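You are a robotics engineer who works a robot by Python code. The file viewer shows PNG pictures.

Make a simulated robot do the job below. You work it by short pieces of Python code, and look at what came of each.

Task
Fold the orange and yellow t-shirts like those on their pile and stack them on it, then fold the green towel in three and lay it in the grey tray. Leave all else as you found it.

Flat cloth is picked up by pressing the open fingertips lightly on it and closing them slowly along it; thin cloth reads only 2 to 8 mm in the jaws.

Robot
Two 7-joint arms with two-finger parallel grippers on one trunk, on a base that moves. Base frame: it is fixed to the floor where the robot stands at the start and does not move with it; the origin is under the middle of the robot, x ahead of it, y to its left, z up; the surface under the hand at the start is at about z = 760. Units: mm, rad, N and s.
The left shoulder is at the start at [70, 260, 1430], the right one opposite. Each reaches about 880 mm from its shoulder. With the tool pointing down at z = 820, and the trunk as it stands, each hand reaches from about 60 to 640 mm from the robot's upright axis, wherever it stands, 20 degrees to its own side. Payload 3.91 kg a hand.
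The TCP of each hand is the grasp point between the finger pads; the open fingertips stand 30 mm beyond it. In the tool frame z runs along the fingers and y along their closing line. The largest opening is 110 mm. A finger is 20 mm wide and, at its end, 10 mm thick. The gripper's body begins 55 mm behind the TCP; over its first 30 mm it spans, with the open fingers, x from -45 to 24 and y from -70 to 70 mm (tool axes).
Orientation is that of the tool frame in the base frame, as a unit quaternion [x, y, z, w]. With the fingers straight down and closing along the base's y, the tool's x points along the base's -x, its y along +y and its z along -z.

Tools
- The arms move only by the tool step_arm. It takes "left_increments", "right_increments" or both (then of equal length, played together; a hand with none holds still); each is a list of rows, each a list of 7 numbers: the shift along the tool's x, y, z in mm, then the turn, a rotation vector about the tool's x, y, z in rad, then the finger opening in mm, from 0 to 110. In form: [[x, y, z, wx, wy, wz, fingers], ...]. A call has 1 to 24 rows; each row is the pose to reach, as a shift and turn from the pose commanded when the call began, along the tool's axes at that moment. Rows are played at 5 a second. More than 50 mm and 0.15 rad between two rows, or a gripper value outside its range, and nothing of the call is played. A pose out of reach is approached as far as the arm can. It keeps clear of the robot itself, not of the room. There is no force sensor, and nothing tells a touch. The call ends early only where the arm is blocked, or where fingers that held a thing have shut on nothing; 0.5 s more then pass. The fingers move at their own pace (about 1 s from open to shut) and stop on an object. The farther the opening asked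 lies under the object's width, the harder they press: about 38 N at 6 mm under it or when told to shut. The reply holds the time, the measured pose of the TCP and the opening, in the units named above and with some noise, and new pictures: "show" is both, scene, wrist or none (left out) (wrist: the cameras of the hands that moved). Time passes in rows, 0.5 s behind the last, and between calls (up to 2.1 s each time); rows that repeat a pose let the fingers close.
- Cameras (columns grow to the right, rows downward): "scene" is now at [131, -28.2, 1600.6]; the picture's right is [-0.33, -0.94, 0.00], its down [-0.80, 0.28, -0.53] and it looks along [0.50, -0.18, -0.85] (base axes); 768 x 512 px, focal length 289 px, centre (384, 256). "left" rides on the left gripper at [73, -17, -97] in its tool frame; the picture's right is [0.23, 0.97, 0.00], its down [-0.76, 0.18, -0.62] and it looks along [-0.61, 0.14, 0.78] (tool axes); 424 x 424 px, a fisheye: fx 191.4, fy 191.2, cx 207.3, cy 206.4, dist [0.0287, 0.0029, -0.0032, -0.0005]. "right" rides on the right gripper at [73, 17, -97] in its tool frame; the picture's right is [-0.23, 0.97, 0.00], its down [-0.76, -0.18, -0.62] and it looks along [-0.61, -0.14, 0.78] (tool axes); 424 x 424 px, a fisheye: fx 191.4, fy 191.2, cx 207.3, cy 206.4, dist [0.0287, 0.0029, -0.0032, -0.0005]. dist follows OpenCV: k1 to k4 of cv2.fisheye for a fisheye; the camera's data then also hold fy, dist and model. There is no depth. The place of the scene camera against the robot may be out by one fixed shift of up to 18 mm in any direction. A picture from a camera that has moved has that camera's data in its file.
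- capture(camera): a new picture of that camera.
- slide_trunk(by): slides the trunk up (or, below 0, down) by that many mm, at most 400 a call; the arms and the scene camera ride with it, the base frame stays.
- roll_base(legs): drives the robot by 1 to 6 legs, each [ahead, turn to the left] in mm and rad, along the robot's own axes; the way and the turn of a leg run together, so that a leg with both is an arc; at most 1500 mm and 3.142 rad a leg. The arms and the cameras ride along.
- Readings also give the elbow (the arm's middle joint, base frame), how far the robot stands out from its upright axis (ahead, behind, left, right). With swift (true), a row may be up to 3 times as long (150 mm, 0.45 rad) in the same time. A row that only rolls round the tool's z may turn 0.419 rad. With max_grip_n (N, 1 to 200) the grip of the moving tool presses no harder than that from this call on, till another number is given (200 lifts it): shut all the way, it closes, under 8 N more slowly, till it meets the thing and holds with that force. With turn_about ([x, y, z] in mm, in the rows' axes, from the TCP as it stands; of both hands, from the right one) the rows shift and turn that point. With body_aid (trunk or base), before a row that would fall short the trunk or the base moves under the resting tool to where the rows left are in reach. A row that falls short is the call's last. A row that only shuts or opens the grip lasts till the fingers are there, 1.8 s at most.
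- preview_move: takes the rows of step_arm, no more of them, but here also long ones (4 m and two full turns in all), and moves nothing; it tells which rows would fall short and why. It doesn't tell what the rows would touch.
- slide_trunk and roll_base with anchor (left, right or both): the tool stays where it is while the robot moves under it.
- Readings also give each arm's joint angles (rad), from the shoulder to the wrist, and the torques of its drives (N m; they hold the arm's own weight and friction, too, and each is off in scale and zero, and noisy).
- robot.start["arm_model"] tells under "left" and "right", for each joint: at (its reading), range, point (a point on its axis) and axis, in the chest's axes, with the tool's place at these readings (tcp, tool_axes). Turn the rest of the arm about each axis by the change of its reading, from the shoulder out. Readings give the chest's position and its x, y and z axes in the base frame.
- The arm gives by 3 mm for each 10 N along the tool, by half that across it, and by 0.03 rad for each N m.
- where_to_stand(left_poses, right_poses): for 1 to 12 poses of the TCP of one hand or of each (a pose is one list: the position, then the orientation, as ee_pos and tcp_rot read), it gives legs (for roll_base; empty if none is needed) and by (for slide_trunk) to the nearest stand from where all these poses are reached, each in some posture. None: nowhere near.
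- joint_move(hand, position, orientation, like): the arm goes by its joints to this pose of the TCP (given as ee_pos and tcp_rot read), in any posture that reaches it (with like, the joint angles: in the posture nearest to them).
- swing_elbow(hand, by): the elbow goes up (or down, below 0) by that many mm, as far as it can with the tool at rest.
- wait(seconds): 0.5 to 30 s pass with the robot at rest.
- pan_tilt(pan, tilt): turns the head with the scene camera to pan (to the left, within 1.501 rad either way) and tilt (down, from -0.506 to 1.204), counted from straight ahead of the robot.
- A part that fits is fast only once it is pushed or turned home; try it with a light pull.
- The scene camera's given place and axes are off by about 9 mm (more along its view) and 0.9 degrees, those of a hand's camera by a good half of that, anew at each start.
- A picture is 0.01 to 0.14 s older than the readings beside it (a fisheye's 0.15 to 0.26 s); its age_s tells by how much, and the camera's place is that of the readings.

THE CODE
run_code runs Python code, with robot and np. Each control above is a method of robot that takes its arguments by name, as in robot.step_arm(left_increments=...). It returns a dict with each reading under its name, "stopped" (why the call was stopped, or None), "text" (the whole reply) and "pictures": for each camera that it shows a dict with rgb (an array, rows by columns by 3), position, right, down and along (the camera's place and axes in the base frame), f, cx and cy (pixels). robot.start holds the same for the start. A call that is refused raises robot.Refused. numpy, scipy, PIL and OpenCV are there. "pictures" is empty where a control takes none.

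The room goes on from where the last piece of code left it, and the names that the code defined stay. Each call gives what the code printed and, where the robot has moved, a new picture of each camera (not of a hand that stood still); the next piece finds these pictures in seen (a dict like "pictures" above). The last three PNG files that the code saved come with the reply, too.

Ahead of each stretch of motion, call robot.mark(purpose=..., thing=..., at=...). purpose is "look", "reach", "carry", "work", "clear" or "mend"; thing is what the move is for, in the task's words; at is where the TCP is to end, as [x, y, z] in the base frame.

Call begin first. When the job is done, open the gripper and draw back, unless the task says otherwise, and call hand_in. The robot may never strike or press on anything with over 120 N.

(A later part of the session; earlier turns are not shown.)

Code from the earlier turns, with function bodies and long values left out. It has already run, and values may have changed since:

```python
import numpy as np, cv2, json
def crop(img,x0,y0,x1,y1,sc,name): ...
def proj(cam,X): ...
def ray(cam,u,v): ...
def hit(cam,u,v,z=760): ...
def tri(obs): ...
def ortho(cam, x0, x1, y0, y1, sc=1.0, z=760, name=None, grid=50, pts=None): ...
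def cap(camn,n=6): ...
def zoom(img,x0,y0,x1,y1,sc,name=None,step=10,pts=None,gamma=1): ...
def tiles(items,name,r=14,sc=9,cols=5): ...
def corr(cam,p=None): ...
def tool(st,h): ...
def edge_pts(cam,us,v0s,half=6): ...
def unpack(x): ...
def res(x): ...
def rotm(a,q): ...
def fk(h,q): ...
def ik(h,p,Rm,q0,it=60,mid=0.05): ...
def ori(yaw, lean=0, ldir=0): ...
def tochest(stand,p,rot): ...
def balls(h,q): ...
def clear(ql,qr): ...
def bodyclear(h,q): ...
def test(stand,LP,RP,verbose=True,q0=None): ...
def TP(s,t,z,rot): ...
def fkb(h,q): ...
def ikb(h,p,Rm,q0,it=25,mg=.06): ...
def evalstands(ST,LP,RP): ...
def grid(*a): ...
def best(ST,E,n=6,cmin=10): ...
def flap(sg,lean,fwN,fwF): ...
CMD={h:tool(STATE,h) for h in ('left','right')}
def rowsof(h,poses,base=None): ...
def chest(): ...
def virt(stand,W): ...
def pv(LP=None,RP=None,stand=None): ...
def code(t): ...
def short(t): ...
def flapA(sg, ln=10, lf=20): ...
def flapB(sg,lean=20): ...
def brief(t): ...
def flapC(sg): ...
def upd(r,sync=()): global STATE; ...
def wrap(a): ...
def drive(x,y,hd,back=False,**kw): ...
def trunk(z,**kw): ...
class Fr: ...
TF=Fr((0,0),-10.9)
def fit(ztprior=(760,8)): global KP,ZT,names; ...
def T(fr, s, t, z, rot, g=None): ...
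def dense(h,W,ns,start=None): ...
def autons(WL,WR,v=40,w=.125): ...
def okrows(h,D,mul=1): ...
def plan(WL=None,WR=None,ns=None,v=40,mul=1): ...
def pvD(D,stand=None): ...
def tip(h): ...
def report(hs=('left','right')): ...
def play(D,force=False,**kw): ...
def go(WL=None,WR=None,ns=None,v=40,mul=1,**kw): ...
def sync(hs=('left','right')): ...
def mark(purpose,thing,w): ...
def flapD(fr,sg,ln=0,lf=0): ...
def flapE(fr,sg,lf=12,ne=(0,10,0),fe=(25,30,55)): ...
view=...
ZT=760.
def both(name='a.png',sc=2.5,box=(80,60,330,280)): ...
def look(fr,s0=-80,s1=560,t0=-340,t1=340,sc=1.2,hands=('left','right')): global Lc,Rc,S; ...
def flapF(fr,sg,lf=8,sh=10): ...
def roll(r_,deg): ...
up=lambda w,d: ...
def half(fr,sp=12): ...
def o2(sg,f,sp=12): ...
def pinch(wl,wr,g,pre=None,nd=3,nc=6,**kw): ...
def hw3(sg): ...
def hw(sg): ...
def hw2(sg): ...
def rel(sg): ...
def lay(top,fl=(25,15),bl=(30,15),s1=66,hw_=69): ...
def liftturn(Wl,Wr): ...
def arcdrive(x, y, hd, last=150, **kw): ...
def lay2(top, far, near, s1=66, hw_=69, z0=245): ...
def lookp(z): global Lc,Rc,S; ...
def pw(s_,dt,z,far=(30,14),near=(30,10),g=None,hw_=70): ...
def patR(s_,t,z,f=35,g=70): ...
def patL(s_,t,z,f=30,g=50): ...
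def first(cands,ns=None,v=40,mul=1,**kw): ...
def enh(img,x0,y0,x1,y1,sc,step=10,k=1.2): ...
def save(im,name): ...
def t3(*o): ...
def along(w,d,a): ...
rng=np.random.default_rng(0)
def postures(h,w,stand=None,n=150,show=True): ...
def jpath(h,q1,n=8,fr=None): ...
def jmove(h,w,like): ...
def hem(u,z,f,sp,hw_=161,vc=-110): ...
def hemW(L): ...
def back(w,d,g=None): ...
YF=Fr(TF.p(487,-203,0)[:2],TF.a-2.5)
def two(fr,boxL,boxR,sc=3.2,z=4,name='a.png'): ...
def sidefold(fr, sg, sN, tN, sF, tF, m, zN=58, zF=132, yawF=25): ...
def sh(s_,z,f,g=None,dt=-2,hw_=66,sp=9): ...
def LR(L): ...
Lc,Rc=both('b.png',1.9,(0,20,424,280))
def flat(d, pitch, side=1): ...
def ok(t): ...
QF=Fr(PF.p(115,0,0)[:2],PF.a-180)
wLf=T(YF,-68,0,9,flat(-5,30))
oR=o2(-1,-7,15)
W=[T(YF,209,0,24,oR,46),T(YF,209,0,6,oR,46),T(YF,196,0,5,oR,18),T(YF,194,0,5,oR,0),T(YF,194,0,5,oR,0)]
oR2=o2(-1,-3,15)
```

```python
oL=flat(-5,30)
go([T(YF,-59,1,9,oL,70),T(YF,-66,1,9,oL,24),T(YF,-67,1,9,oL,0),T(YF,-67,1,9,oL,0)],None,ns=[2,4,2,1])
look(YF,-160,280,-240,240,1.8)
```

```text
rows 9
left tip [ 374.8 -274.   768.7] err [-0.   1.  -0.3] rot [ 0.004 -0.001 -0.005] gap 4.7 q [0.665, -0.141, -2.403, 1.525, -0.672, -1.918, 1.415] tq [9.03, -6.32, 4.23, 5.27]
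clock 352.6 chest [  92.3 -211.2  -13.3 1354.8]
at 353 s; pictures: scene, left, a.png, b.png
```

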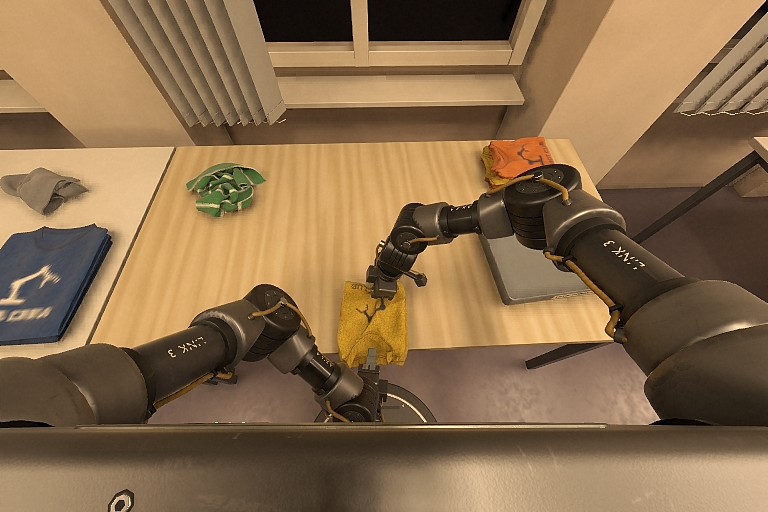

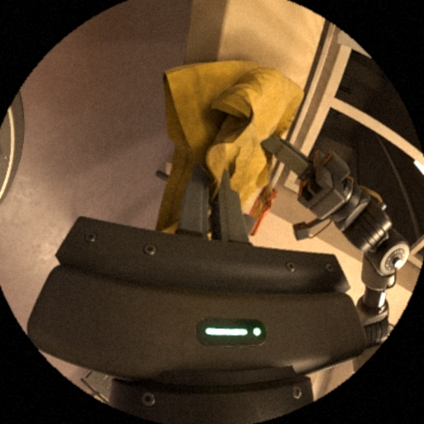

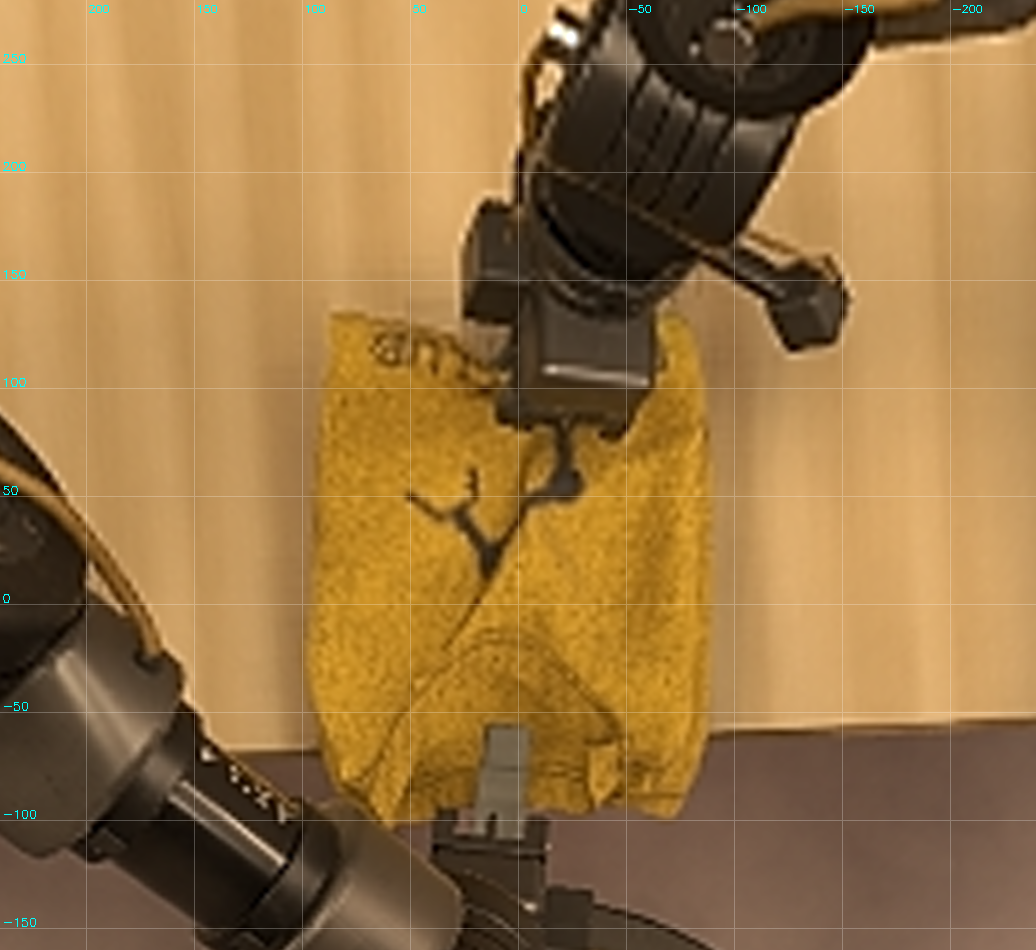

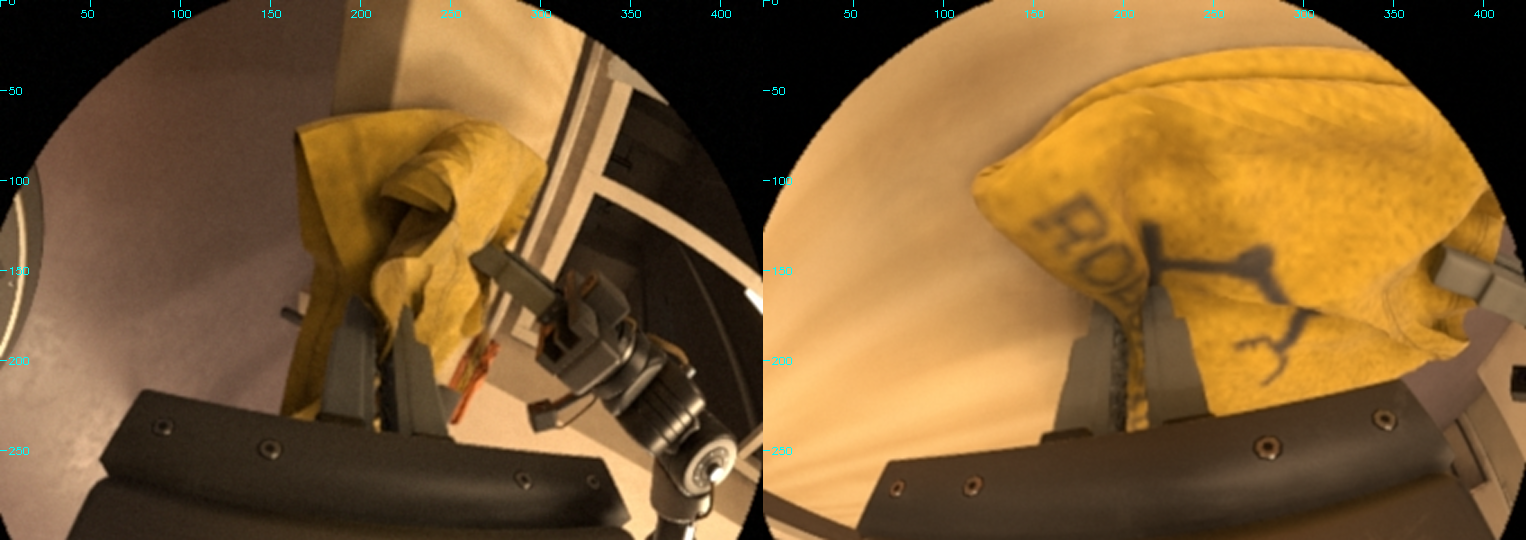

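```python
Lc=cap('left',6)
im=np.clip(Lc['rgb'].astype(float)*1.5,0,255).astype(np.uint8)
save(enh(im,130,50,290,250,5.5),'a.png')
```

```text
at 353 s; pictures: a.png
```

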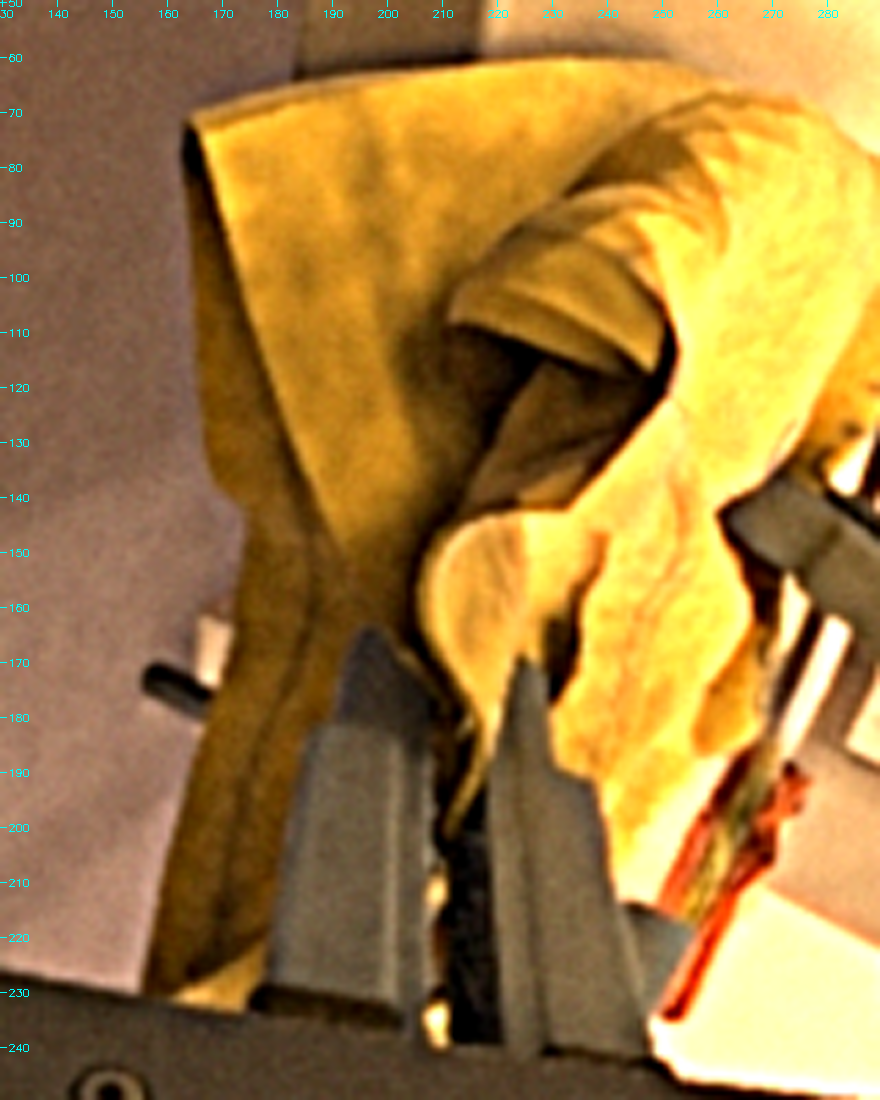

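```python
mark('mend','yellow t-shirt',T(YF,-48,1,3,oL))
go([T(YF,-80,1,12,oL,36),T(YF,-92,1,10,oL,80),T(YF,-85,1,2,oL,102),T(YF,-49,1,2,oL,102)],None,ns=[2,2,2,2])
Lc=cap('left',4);im=np.clip(Lc['rgb'].astype(float)*1.4,0,255).astype(np.uint8)
save(enh(im,70,20,310,250,4.5),'a.png')
S=cap('scene');view(YF,S,-160,140,-150,150,2.5,'b.png')
```

```text
rows 8
left tip [ 392.9 -278.3  761.6] err [ 0.6  0.9 -0.4] rot [ 0.004  0.001 -0.006] gap 101.7 q [0.696, -0.154, -2.424, 1.491, -0.665, -1.857, 1.435] tq [9.5, -6.74, 4.31, 5.22]
clock 354.6 chest [  92.8 -211.4  -13.3 1354.8]
at 355 s; pictures: scene, left, a.png, b.png
```

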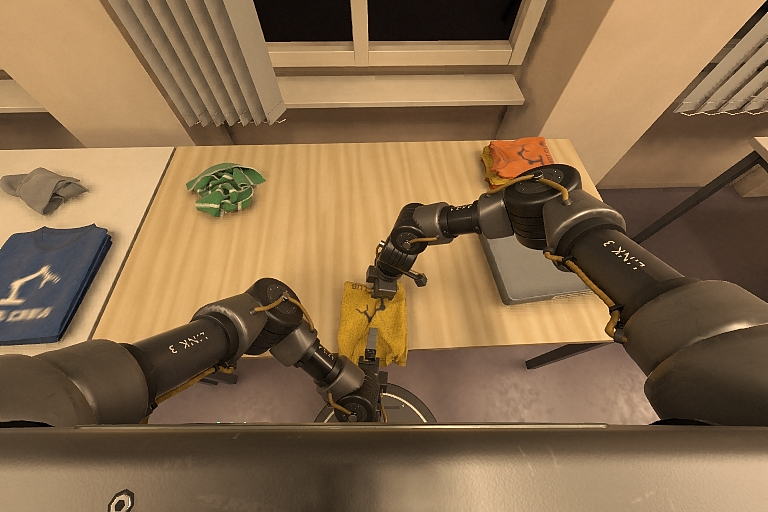

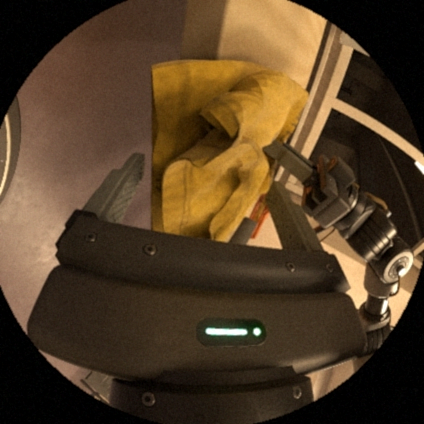

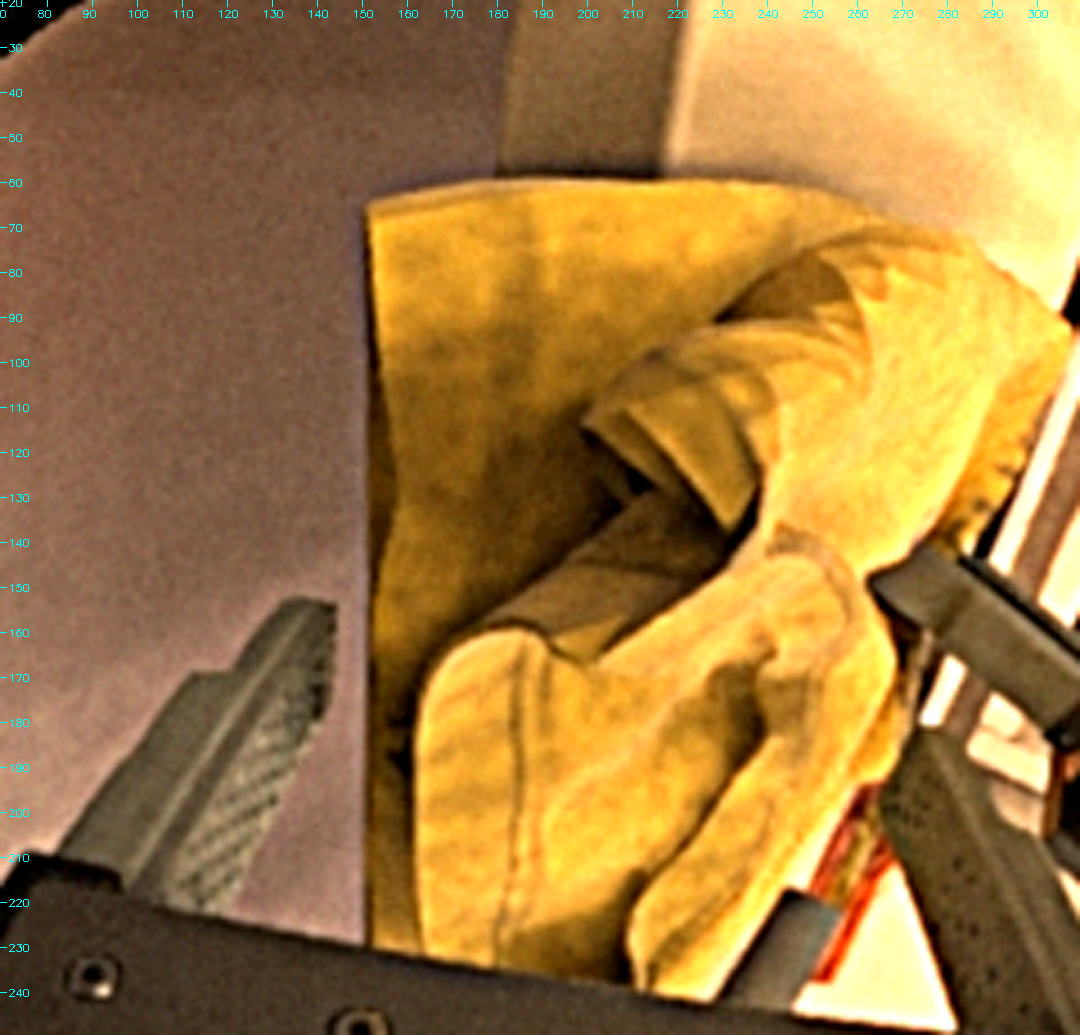

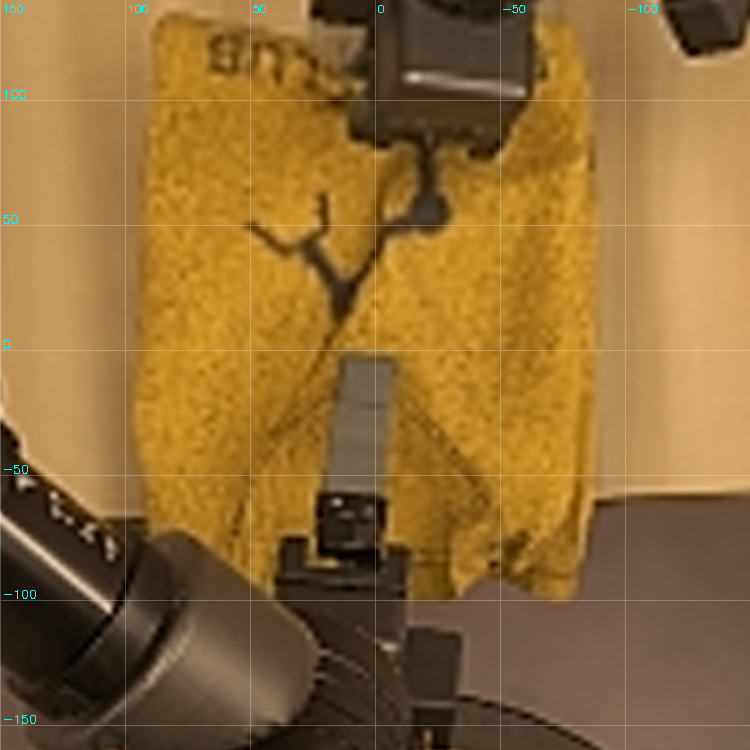

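```python
go([T(YF,-48,1,4,oL,96),T(YF,-56,1,7,oL,64),T(YF,-66,1,9,oL,24),T(YF,-67,1,9,oL,0),T(YF,-67,1,9,oL,0)],None,ns=[1,3,3,2,1])
Lc=cap('left',4);im=np.clip(Lc['rgb'].astype(float)*1.4,0,255).astype(np.uint8)
save(enh(im,130,50,290,250,4.5),'a.png')
```

```text
rows 10
left tip [ 374.6 -274.4  769.3] err [-0.2  0.6  0.3] rot [ 0.004 -0.001 -0.005] gap 4.9 q [0.667, -0.141, -2.405, 1.529, -0.661, -1.918, 1.407] tq [7.44, -6.07, 3.88, 5.79]
clock 357.7 chest [  92.3 -211.2  -13.3 1354.8]
at 358 s; pictures: scene, left, a.png
```

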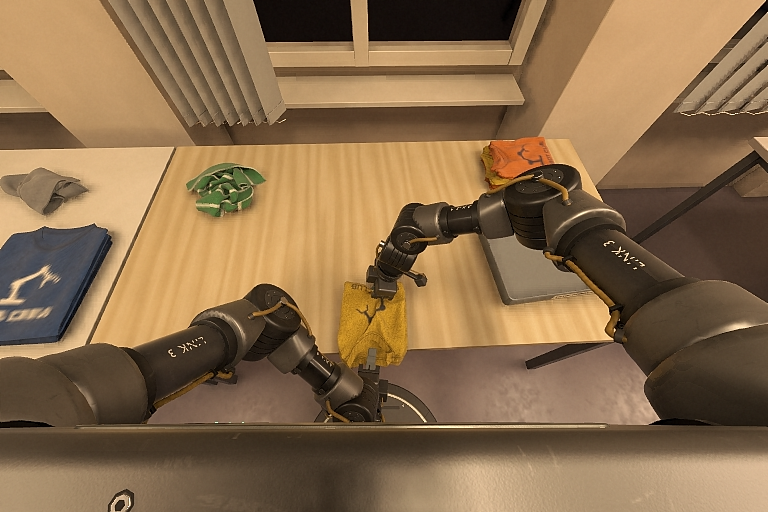

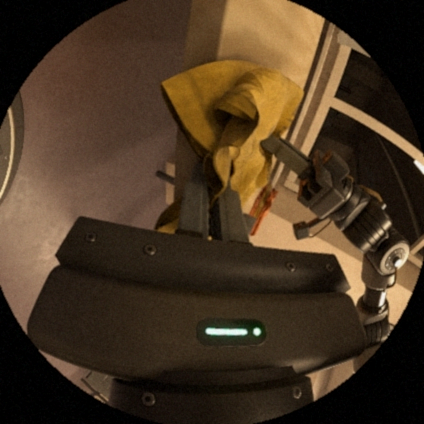

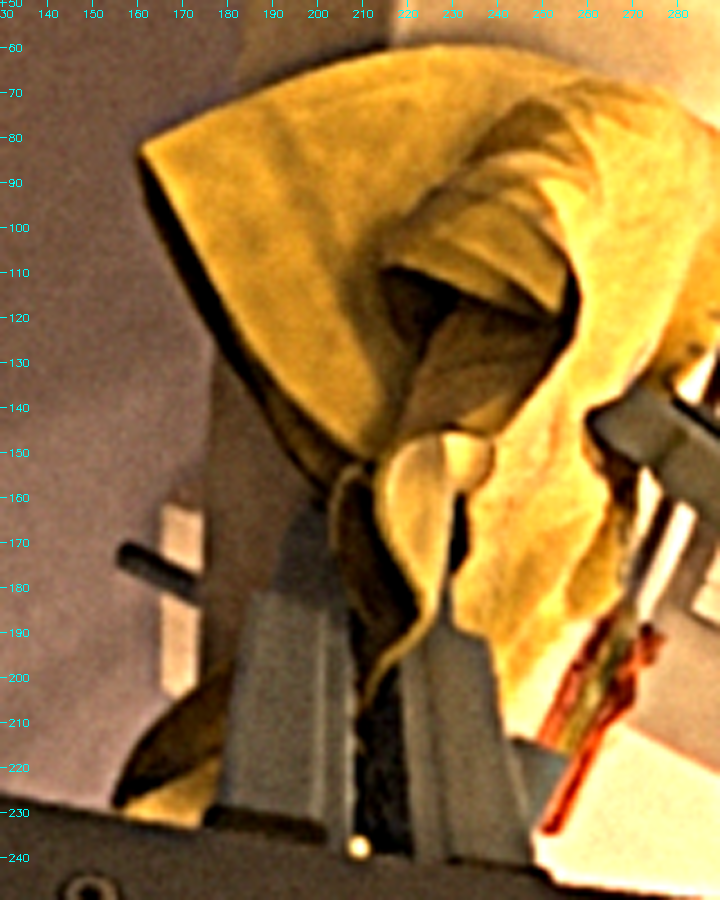

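```python
mark('carry','yellow t-shirt',T(QF,33,0,100,flat(-5,30)))
go([T(YF,-68,1,40,oL,0),T(YF,-40,0,100,oL,0)],[T(YF,91,0,42,oR2,0),T(YF,120,0,102,o2(-1,0,15),0)],ns=[2,3])
look(YF,-160,280,-240,240,1.8)
```

```text
NOT PLAYED: left hand would fall short: row 5 (row 5: joint 3, 6 at its end (1 is at the shoulder); short by 24.0 mm and 0.0 rad; another posture of the arm reaches the last pose; with body_aid the robot looks for a place from which the rows are in reach)
at 358 s; pictures: scene, a.png, b.png
```

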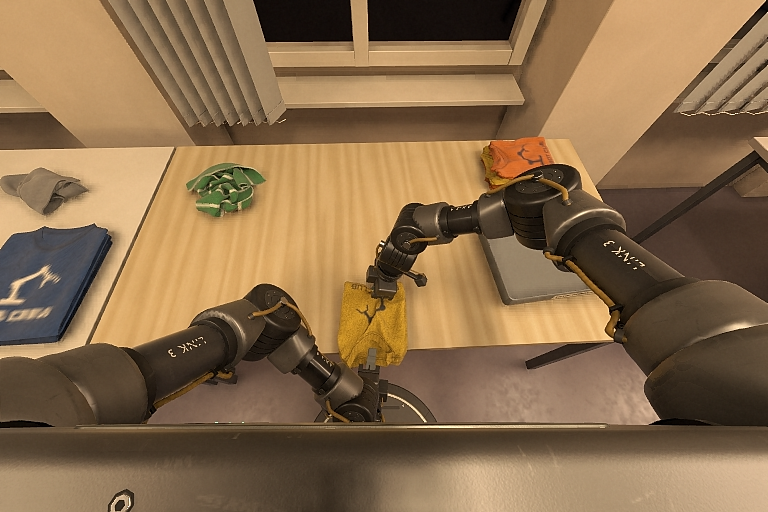

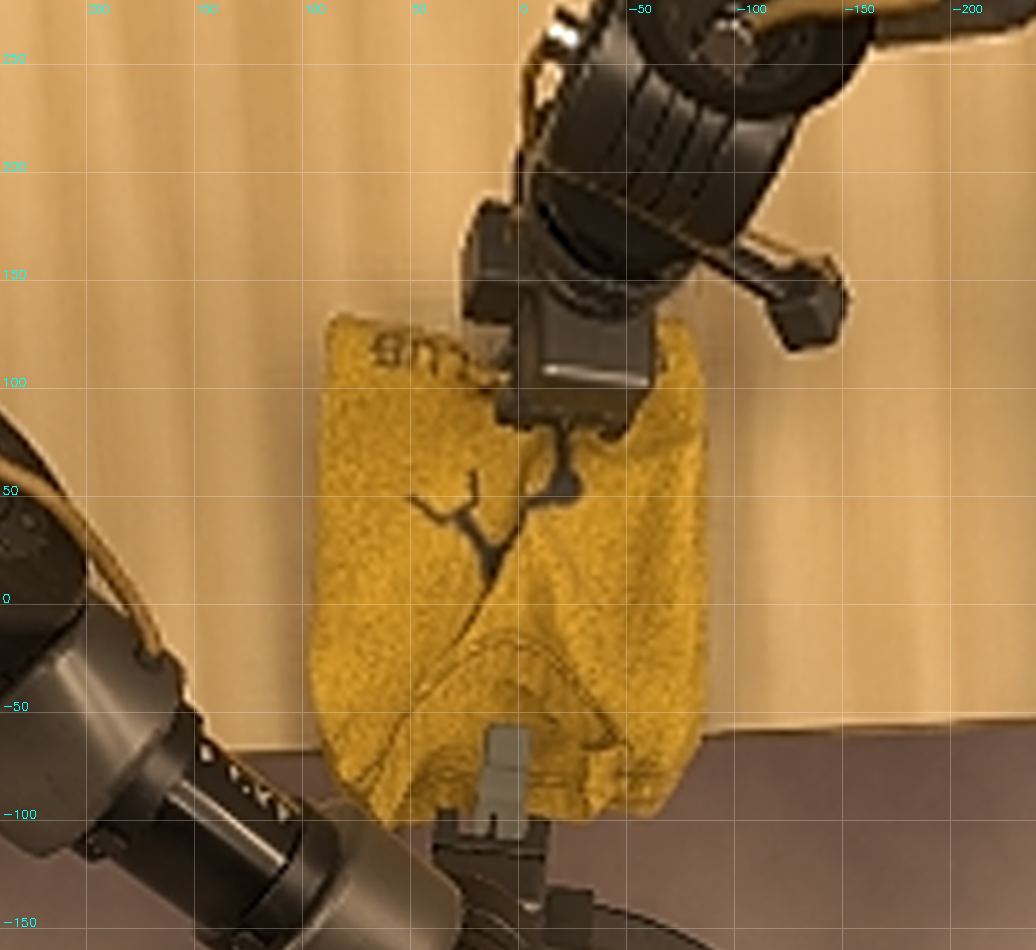

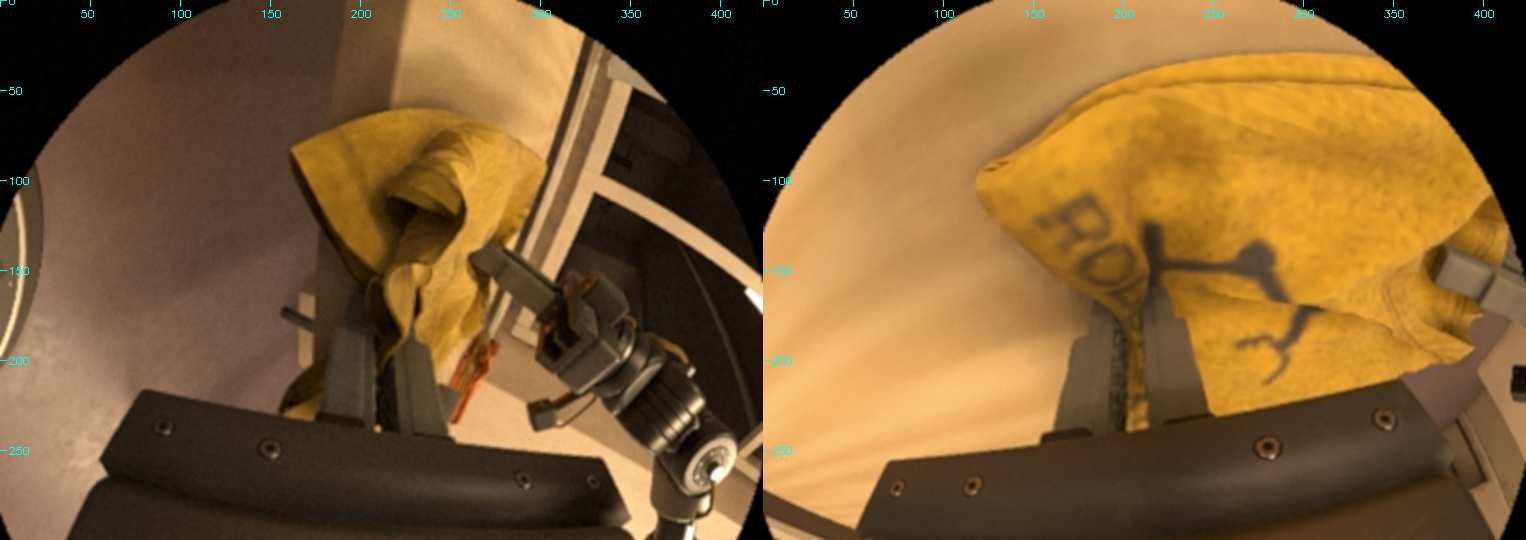

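```python
def pair(fr,x,y,a,z,pitch=30,f=-3,sp=15,d=-5,L=159,g=0,dzR=2):
    p=fr.p(x,y,0);F=Fr(p[:2],fr.a+a)
    return [T(F,-L/2,0,z,flat(d,pitch),g),T(F,L/2,0,z+dzR,o2(-1,f,sp),g)]
c=chest();BF=Fr(c[:2],c[2]);print(BF.inv(YF.p(11.5,0,0)))
A=[pair(BF,372,4,-2,40),pair(BF,420,10,-15,90,33,0,17),pair(BF,490,5,-40,130,33,0,22),pair(BF,560,0,-62,155,30,0,26),pair(BF,610,-5,-77,170,28,0,30)]
print(ok(pvD(plan(*LR(A)))))
for v_,hd,z in ((-570,-15,1355),(-590,-15,1355),(-590,-15,1320),(-620,-12,1330)):
    st=np.array([*TF.p(398,v_,0)[:2],TF.a+hd,z]);SF=Fr(st[:2],st[2]);print(v_,hd,z,SF.inv(QF.p(112,0,0)).round(),round(QF.a-SF.a))
    for sp in (20,28):
        B=[pair(QF,112,0,0,170,28,0,sp+2),pair(QF,112,0,0,88,28,0,sp)]
        WL,WR=LR(B);AL,AR=LR(A)
        print('   ',sp,ok(pv(AL+virt(st,WL),AR+virt(st,WR))['text']))
```

```text
[368.16346684   1.68183261   0.        ]
left row 6, 7, 8, 9, 10, 11, 12, 13 (row 6: joint 3, 5 at its end (1 is at the shoulder); short by 19.0 mm and 0.087 rad
-570 -15 1355 [669.   9.   0.] -77
    20 left row 3, 4, 5, 6, 7 (row 3: joint 3, 5 at its end (1 is at the shoulder); short by 48.0 mm and 0.192 rad
    28 left row 3, 4, 5, 6, 7 (row 3: joint 3, 5 at its end (1 is at the shoulder); short by 48.0 mm and 0.192 rad
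-590 -15 1355 [664.  28.   0.] -77
    20 left row 3, 4, 5, 6, 7 (row 3: joint 3, 5 at its end (1 is at the shoulder); short by 48.0 mm and 0.192 rad
    28 left row 3, 4, 5, 6, 7 (row 3: joint 3, 5 at its end (1 is at the shoulder); short by 48.0 mm and 0.192 rad
-590 -15 1320 [664.  28.   0.] -77
    20 left row 3, 4, 5, 6, 7 (row 3: joint 3, 5 at its end (1 is at the shoulder); short by 48.0 mm and 0.192 rad
    28 left row 3, 4, 5, 6, 7 (row 3: joint 3, 5 at its end (1 is at the shoulder); short by 48.0 mm and 0.192 rad
-620 -12 1330 [658.  23.   0.] -80
    20 left row 3, 4, 5, 6, 7 (row 3: joint 3, 5 at its end (1 is at the shoulder); short by 48.0 mm and 0.192 rad
    28 left row 3, 4, 5, 6, 7 (row 3: joint 3, 5 at its end (1 is at the shoulder); short by 48.0 mm and 0.192 rad
at 358 s; pictures: scene
```

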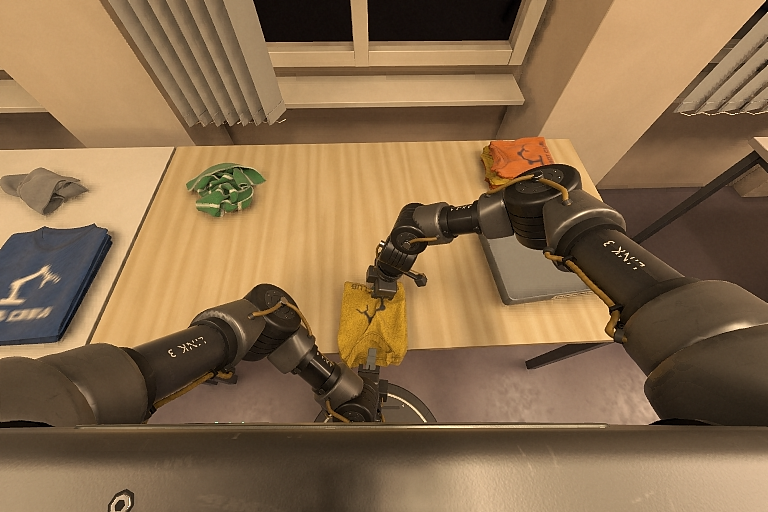

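```python
import time
postures('left',(*CMD['left'],));postures('left',A[2][0]);postures('left',A[4][0])
good=[];t0=time.time()
for i in range(120):
    x1=rng.uniform(390,480);y1=rng.uniform(-10,60);a1=rng.uniform(-25,0);z1=rng.uniform(55,90)
    x2=rng.uniform(480,600);y2=rng.uniform(-30,80);a2=rng.uniform(-60,-15);z2=rng.uniform(80,140)
    p1,p2=rng.uniform(15,45,2);s2=rng.uniform(18,30);d2=rng.uniform(-25,10)
    A_=[pair(BF,376,4,-2,32),pair(BF,x1,y1,a1,z1,p1,0,17),pair(BF,x2,y2,a2,z2,p2,0,s2,d=d2),pair(BF,625,15,-77,160,26,0,28)]
    D=plan(*LR(A_))
    if 'every row' in pvD(D): good.append((len(D['left']),np.round([x1,y1,a1,z1,x2,y2,a2,z2,p1,p2,s2,d2]),A_))
print(len(good),time.time()-t0)
good.sort(key=lambda g:g[0])
for g in good[:10]: print(g[0],g[1])
```

```text
[ 0.62 -0.12 -2.31  1.49 -0.88 -1.94  1.54] elbow [ 270.  191. -315.]
    [-0.31  0.02 -1.19  1.45  1.09 -0.16 -1.47] elbow [ -33.  238. -365.]
    [-0.54 -0.14 -0.74  1.52  0.67  0.04 -1.73] elbow [-101.  187. -331.]
    [ 0.69  0.68 -1.81  2.02  0.44 -0.67 -0.81] elbow [ 263.  474. -247.]
    [ 0.36  0.67 -1.31  2.03  0.15 -0.65 -0.94] elbow [ 187.  472. -292.]
    [ 0.07  0.54 -0.84  2.03 -0.16 -0.65 -1.08] elbow [ 113.  435. -334.]
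    [-0.15  0.27 -0.38  2.02 -0.53 -0.68 -1.25] elbow [  45.  351. -368.]
    [ 1.22  0.53 -2.01  1.28  0.02  0.5  -0.46] elbow [ 385.  429. -128.]
    [ 1.04  0.56 -1.56  1.26 -0.41  0.47 -0.75] elbow [ 361.  435. -170.]
    [ 0.86  0.51 -1.11  1.19 -0.8   0.35 -1.03] elbow [ 341.  419. -213.]
0 17.840338230133057
at 358 s; pictures: scene
```

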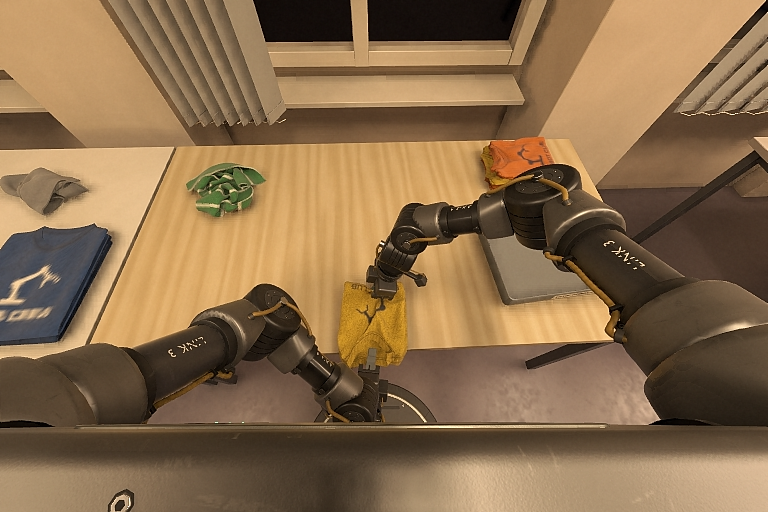

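```python
def tryp(A_):
    D=plan(*LR(A_));return len(D['left']),ok(pvD({'left':D['left']}))[:95],ok(pvD({'right':D['right']}))[:95]
for y,a1,p1 in ((0,0,35),(40,0,35),(70,0,35),(70,5,40),(60,0,45),(90,10,35)):
    A_=[pair(BF,385,4+y*.15,0,30),pair(BF,480,y,a1,55,p1,0,17),pair(BF,560,y,a1,110,p1+5,8,20),pair(BF,600,y*.6,-35,140,p1,4,24),pair(BF,625,15,-77,160,26,0,28)]
    print(y,a1,p1,tryp(A_))
```

```text
0 0 35 (18, 'left row 7, 8, 9, 10, 11 (row 7: the arm would meet the other arm; short by 31.0 mm and 0.035 r', 'OK')
40 0 35 (18, 'left row 9 (row 9: joint 3 at its end (1 is at the shoulder); short by 5.0 mm and 0.035 rad', 'OK')
70 0 35 (18, 'left row 9 (row 9: joint 3 at its end (1 is at the shoulder); short by 11.0 mm and 0.087 rad', 'OK')
70 5 40 (19, 'OK', 'OK')
60 0 45 (18, 'OK', 'OK')
90 10 35 (20, 'left row 11 (row 11: joint 3 at its end (1 is at the shoulder); short by 9.0 mm and 0.105 rad', 'OK')
at 358 s; pictures: scene
```

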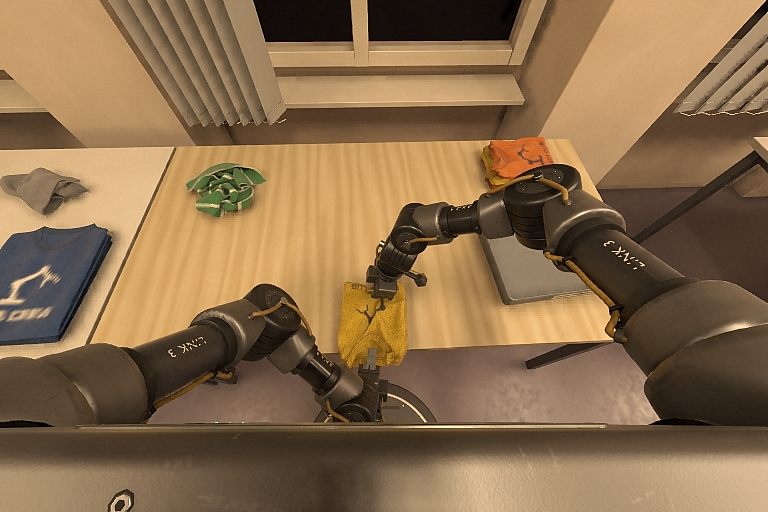

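```python
good=[]
for i in range(90):
    y=rng.uniform(30,90);a1=rng.uniform(-3,10);p1=rng.uniform(35,50);x2=rng.uniform(450,500);x3=rng.uniform(540,580);z3=rng.uniform(95,125);a4=rng.uniform(-45,-30)
    A_=[pair(BF,372,6,0,42,32),pair(BF,398,y*.35,a1*.4,66,(30+p1)/2),pair(BF,x2,y,a1,80,p1,0,17),pair(BF,x3,y,a1-3,z3,p1+3,8,20),pair(BF,600,y*.6,a4,140,p1-5,4,24),pair(BF,625,15,-77,160,26,0,28)]
    D=plan(*LR(A_))
    if 'every row' in pvD(D): good.append((len(D['left']),np.round([y,a1,p1,x2,x3,z3,a4]),A_))
print(len(good));good.sort(key=lambda g:(g[0],g[1][2]))
for g in good[:12]: print(g[0],g[1])
```

```text
64
17 [ 51.  -1.  44. 495. 546. 115. -34.]
18 [ 59.  -3.  39. 462. 573. 101. -35.]
18 [ 61.  -0.  40. 461. 562.  97. -40.]
18 [ 41.   4.  40. 468. 543.  96. -45.]
18 [ 32.   4.  41. 464. 570. 108. -36.]
18 [ 39.   2.  41. 463. 566. 115. -41.]
18 [ 46.  -1.  41. 461. 551. 103. -37.]
18 [ 34.   1.  42. 453. 545. 118. -42.]
18 [ 39.   2.  43. 464. 567. 104. -37.]
18 [ 35.   2.  43. 454. 543. 112. -31.]
18 [ 34.   4.  44. 496. 554. 113. -35.]
18 [ 31.   0.  44. 458. 571. 112. -35.]
at 358 s; pictures: scene
```

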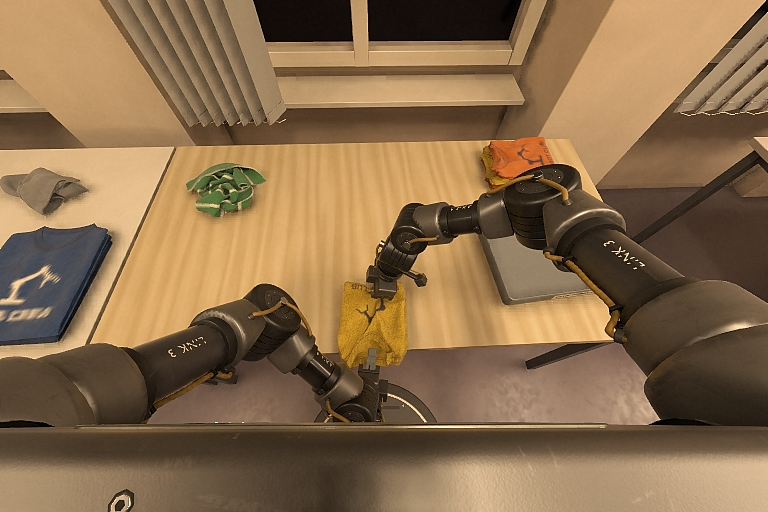

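```python
A_=good[6][2]
mark('carry','yellow t-shirt',T(QF,33,0,100,flat(-5,30)))
go(*LR(A_[:3]))
S=cap('scene');save(enh(S['rgb'],270,200,490,400,4,step=20),'a.png');Lc,Rc=both('b.png',1.9,(0,20,424,280))
```

```text
rows 4
left tip [ 474.2 -251.5  839.1] err [-0.3  0.7 -0.9] rot [-0.003 -0.001 -0.005] gap 4.9 q [0.899, 0.173, -2.087, 1.922, -0.712, -1.698, 1.136] tq [13.63, -1.45, 5.44, 6.02]
right tip [ 627.3 -292.2  842.4] err [-0.9  0.1  0.4] rot [-0.     0.002  0.005] gap 7.9 q [1.297, -0.04, -2.014, 1.077, -0.792, 0.066, 1.19] tq [23.09, -0.65, 6.49, -0.51]
clock 359.7 chest [  92.2 -211.5  -13.3 1355.5]
at 361 s; pictures: scene, right, left, a.png, b.png
```

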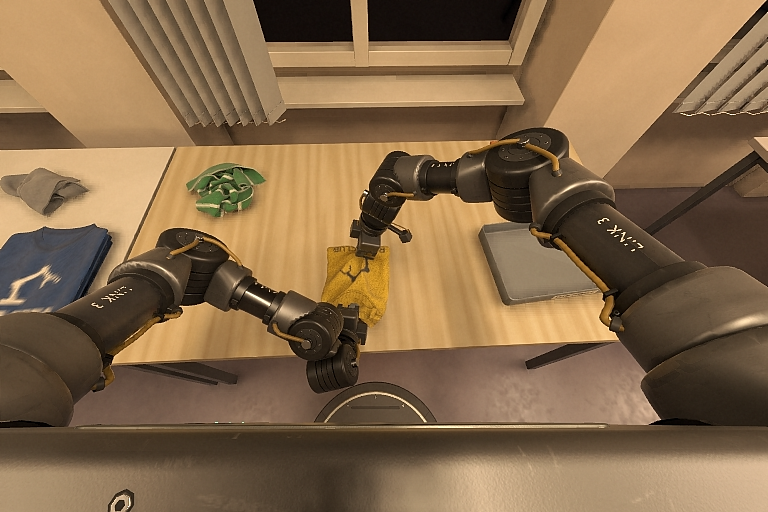

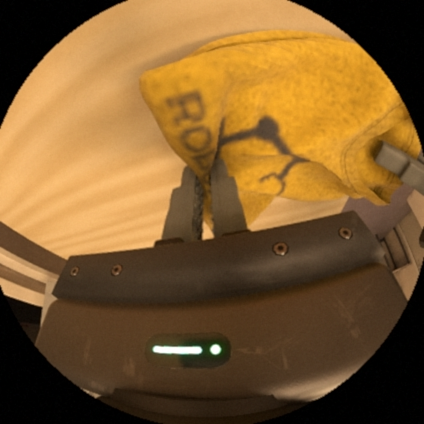

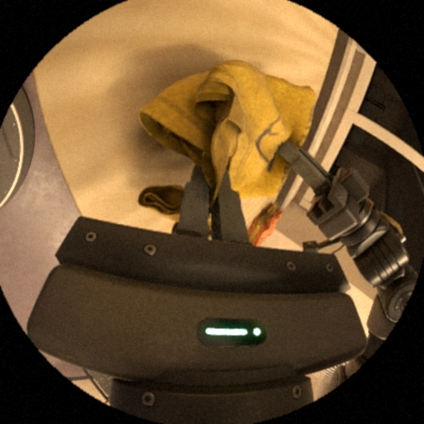

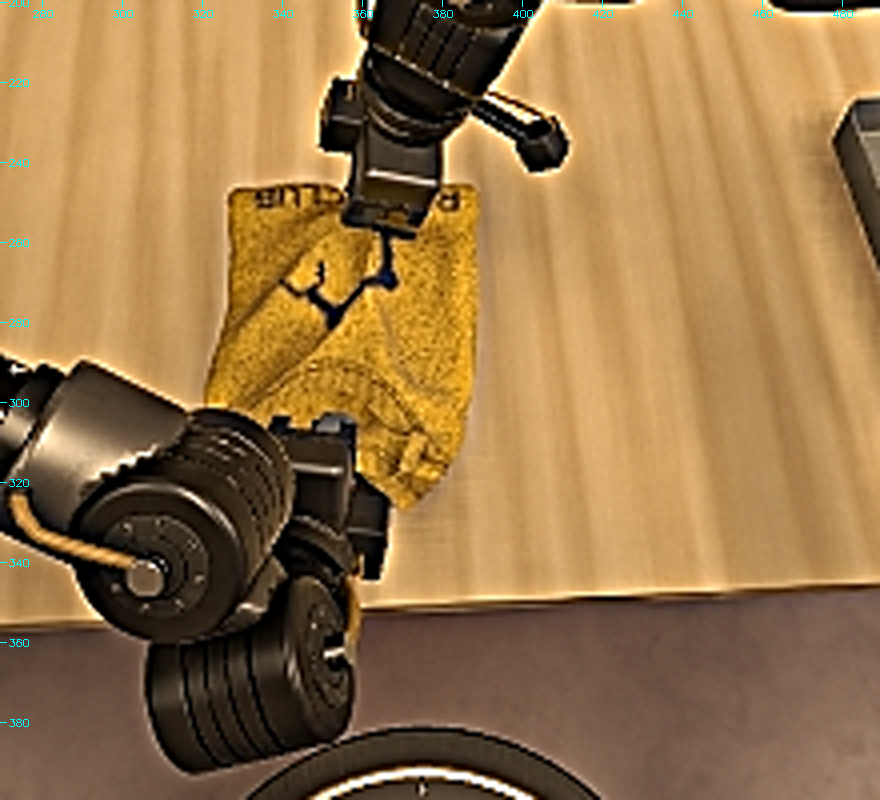

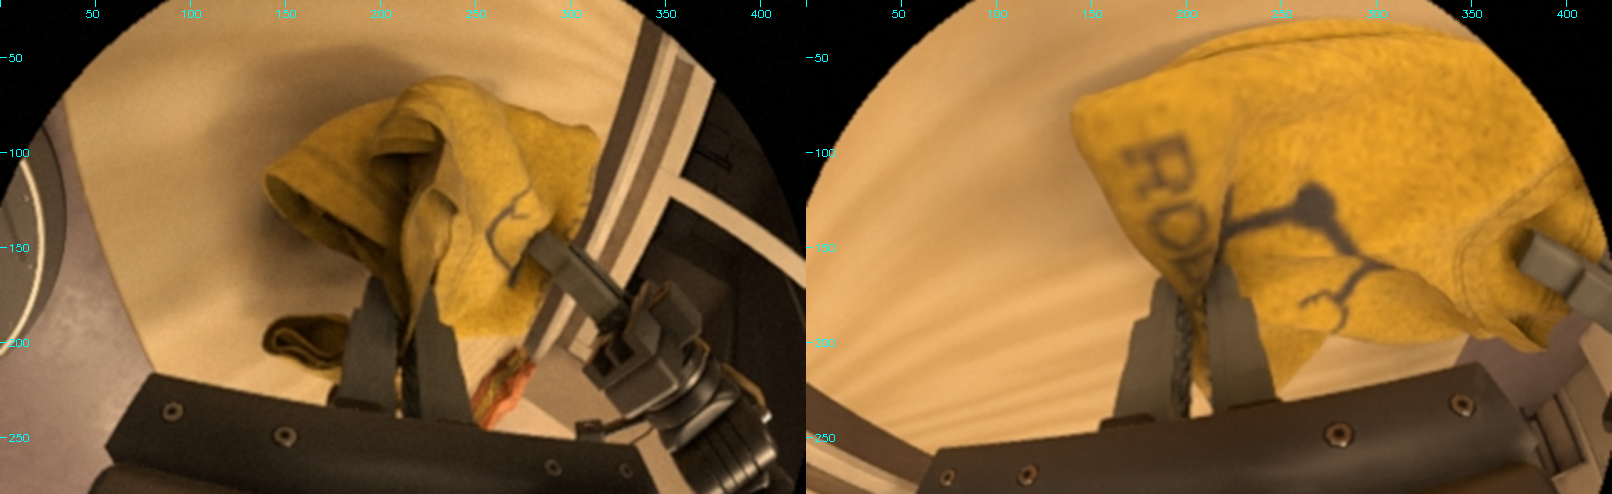

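```python
def pair2(fr,x,y,a,zR,el,L=155,pitch=None,f=0,sp=26,d=-5,gL=0,gR=0):
    # (x,y): where the package's middle would be if it lay flat; the left grip swings up about the right one by el
    p=fr.p(x,y,0);F=Fr(p[:2],fr.a+a);e=np.radians(el)
    return [T(F,79.5-L*np.cos(e),0,zR+L*np.sin(e),flat(d,26+el*.7 if pitch is None else pitch),gL),T(F,79.5,0,zR,o2(-1,f,sp),gR)]
st=np.array([*TF.p(398,-590,0)[:2],TF.a-15,1355]);SF=Fr(st[:2],st[2])
for x,el,pt in ((600,40,50),(600,35,45),(580,40,50),(620,35,42)):
    P_=A_[3:4]+[pair2(BF,590,25,-38,125,15,pitch=40,f=4,sp=24),pair2(BF,x,25,-77,140,el,L=148,pitch=pt,sp=28)]
    B=[pair2(QF,112,0,0,120,el,L=148,pitch=pt,sp=26),pair2(QF,112,0,0,82,el,L=148,pitch=pt,sp=22),pair2(QF,112,0,0,80,15,L=152,pitch=35,sp=22),pair2(QF,112,0,0,80,0,L=159,pitch=24,sp=22)]
    AL,AR=LR(P_);WL,WR=LR(B)
    print(x,el,pt,ok(pvD(plan(AL+virt(st,WL),AR+virt(st,WR)))))
```

```text
600 40 50 left row 21 (row 21: the arm is stretched; short by 4.0 mm and 0.017 rad
600 35 45 left row 21 (row 21: the arm is stretched; short by 4.0 mm and 0.017 rad
580 40 50 left row 22 (row 22: the arm is stretched; short by 4.0 mm and 0.017 rad
620 35 42 left row 21 (row 21: the arm is stretched; short by 4.0 mm and 0.017 rad
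at 363 s; pictures: scene
```

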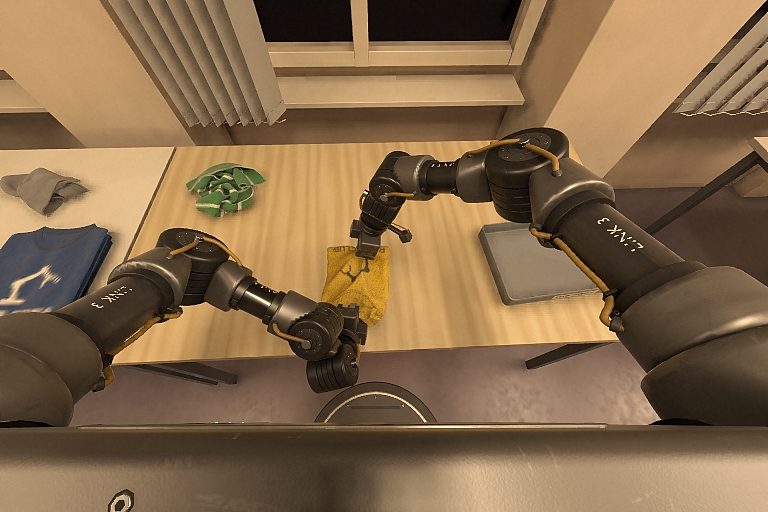

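```python
P_=A_[3:4]+[pair2(BF,590,25,-38,128,15,pitch=40,f=4,sp=24),pair2(BF,620,25,-77,150,38,L=148,pitch=48,sp=28)]
if go(*LR(P_)):
    arcdrive(st[0],st[1],st[2],last=150)
    lookp(830);save(enh(S['rgb'],250,120,520,330,4,step=20),'c.png')
```

```text
rows 14
left tip [ 702.  -292.2 1000.9] err [ 0.2 -0.2 -0.1] rot [ 0.004 -0.005  0.002] gap 4.8 q [1.611, 0.421, -2.19, 1.452, -0.264, 0.325, -0.222] tq [23.14, 1.54, 7.66, 0.02]
right tip [ 701.4 -408.2  910.8] err [0.3 0.4 0.8] rot [ 0.    -0.     0.003] gap 7.5 q [1.262, 0.199, -1.677, 1.332, -0.963, -0.613, 2.299] tq [23.46, -0.41, 7.11, 0.87]
clock 366.7 chest [  92.6 -211.1  -13.3 1353.5]
[[0.0, -1.2], [344.06, 0.0], [68.79, 0.98], [112.54, 0.0]] -> [ 275.3 -656.8  -26.7 1353.3] TF [ 395. -593.    0.] -15.8
at 376 s; pictures: scene, right, left, a.png, b.png, c.png
```

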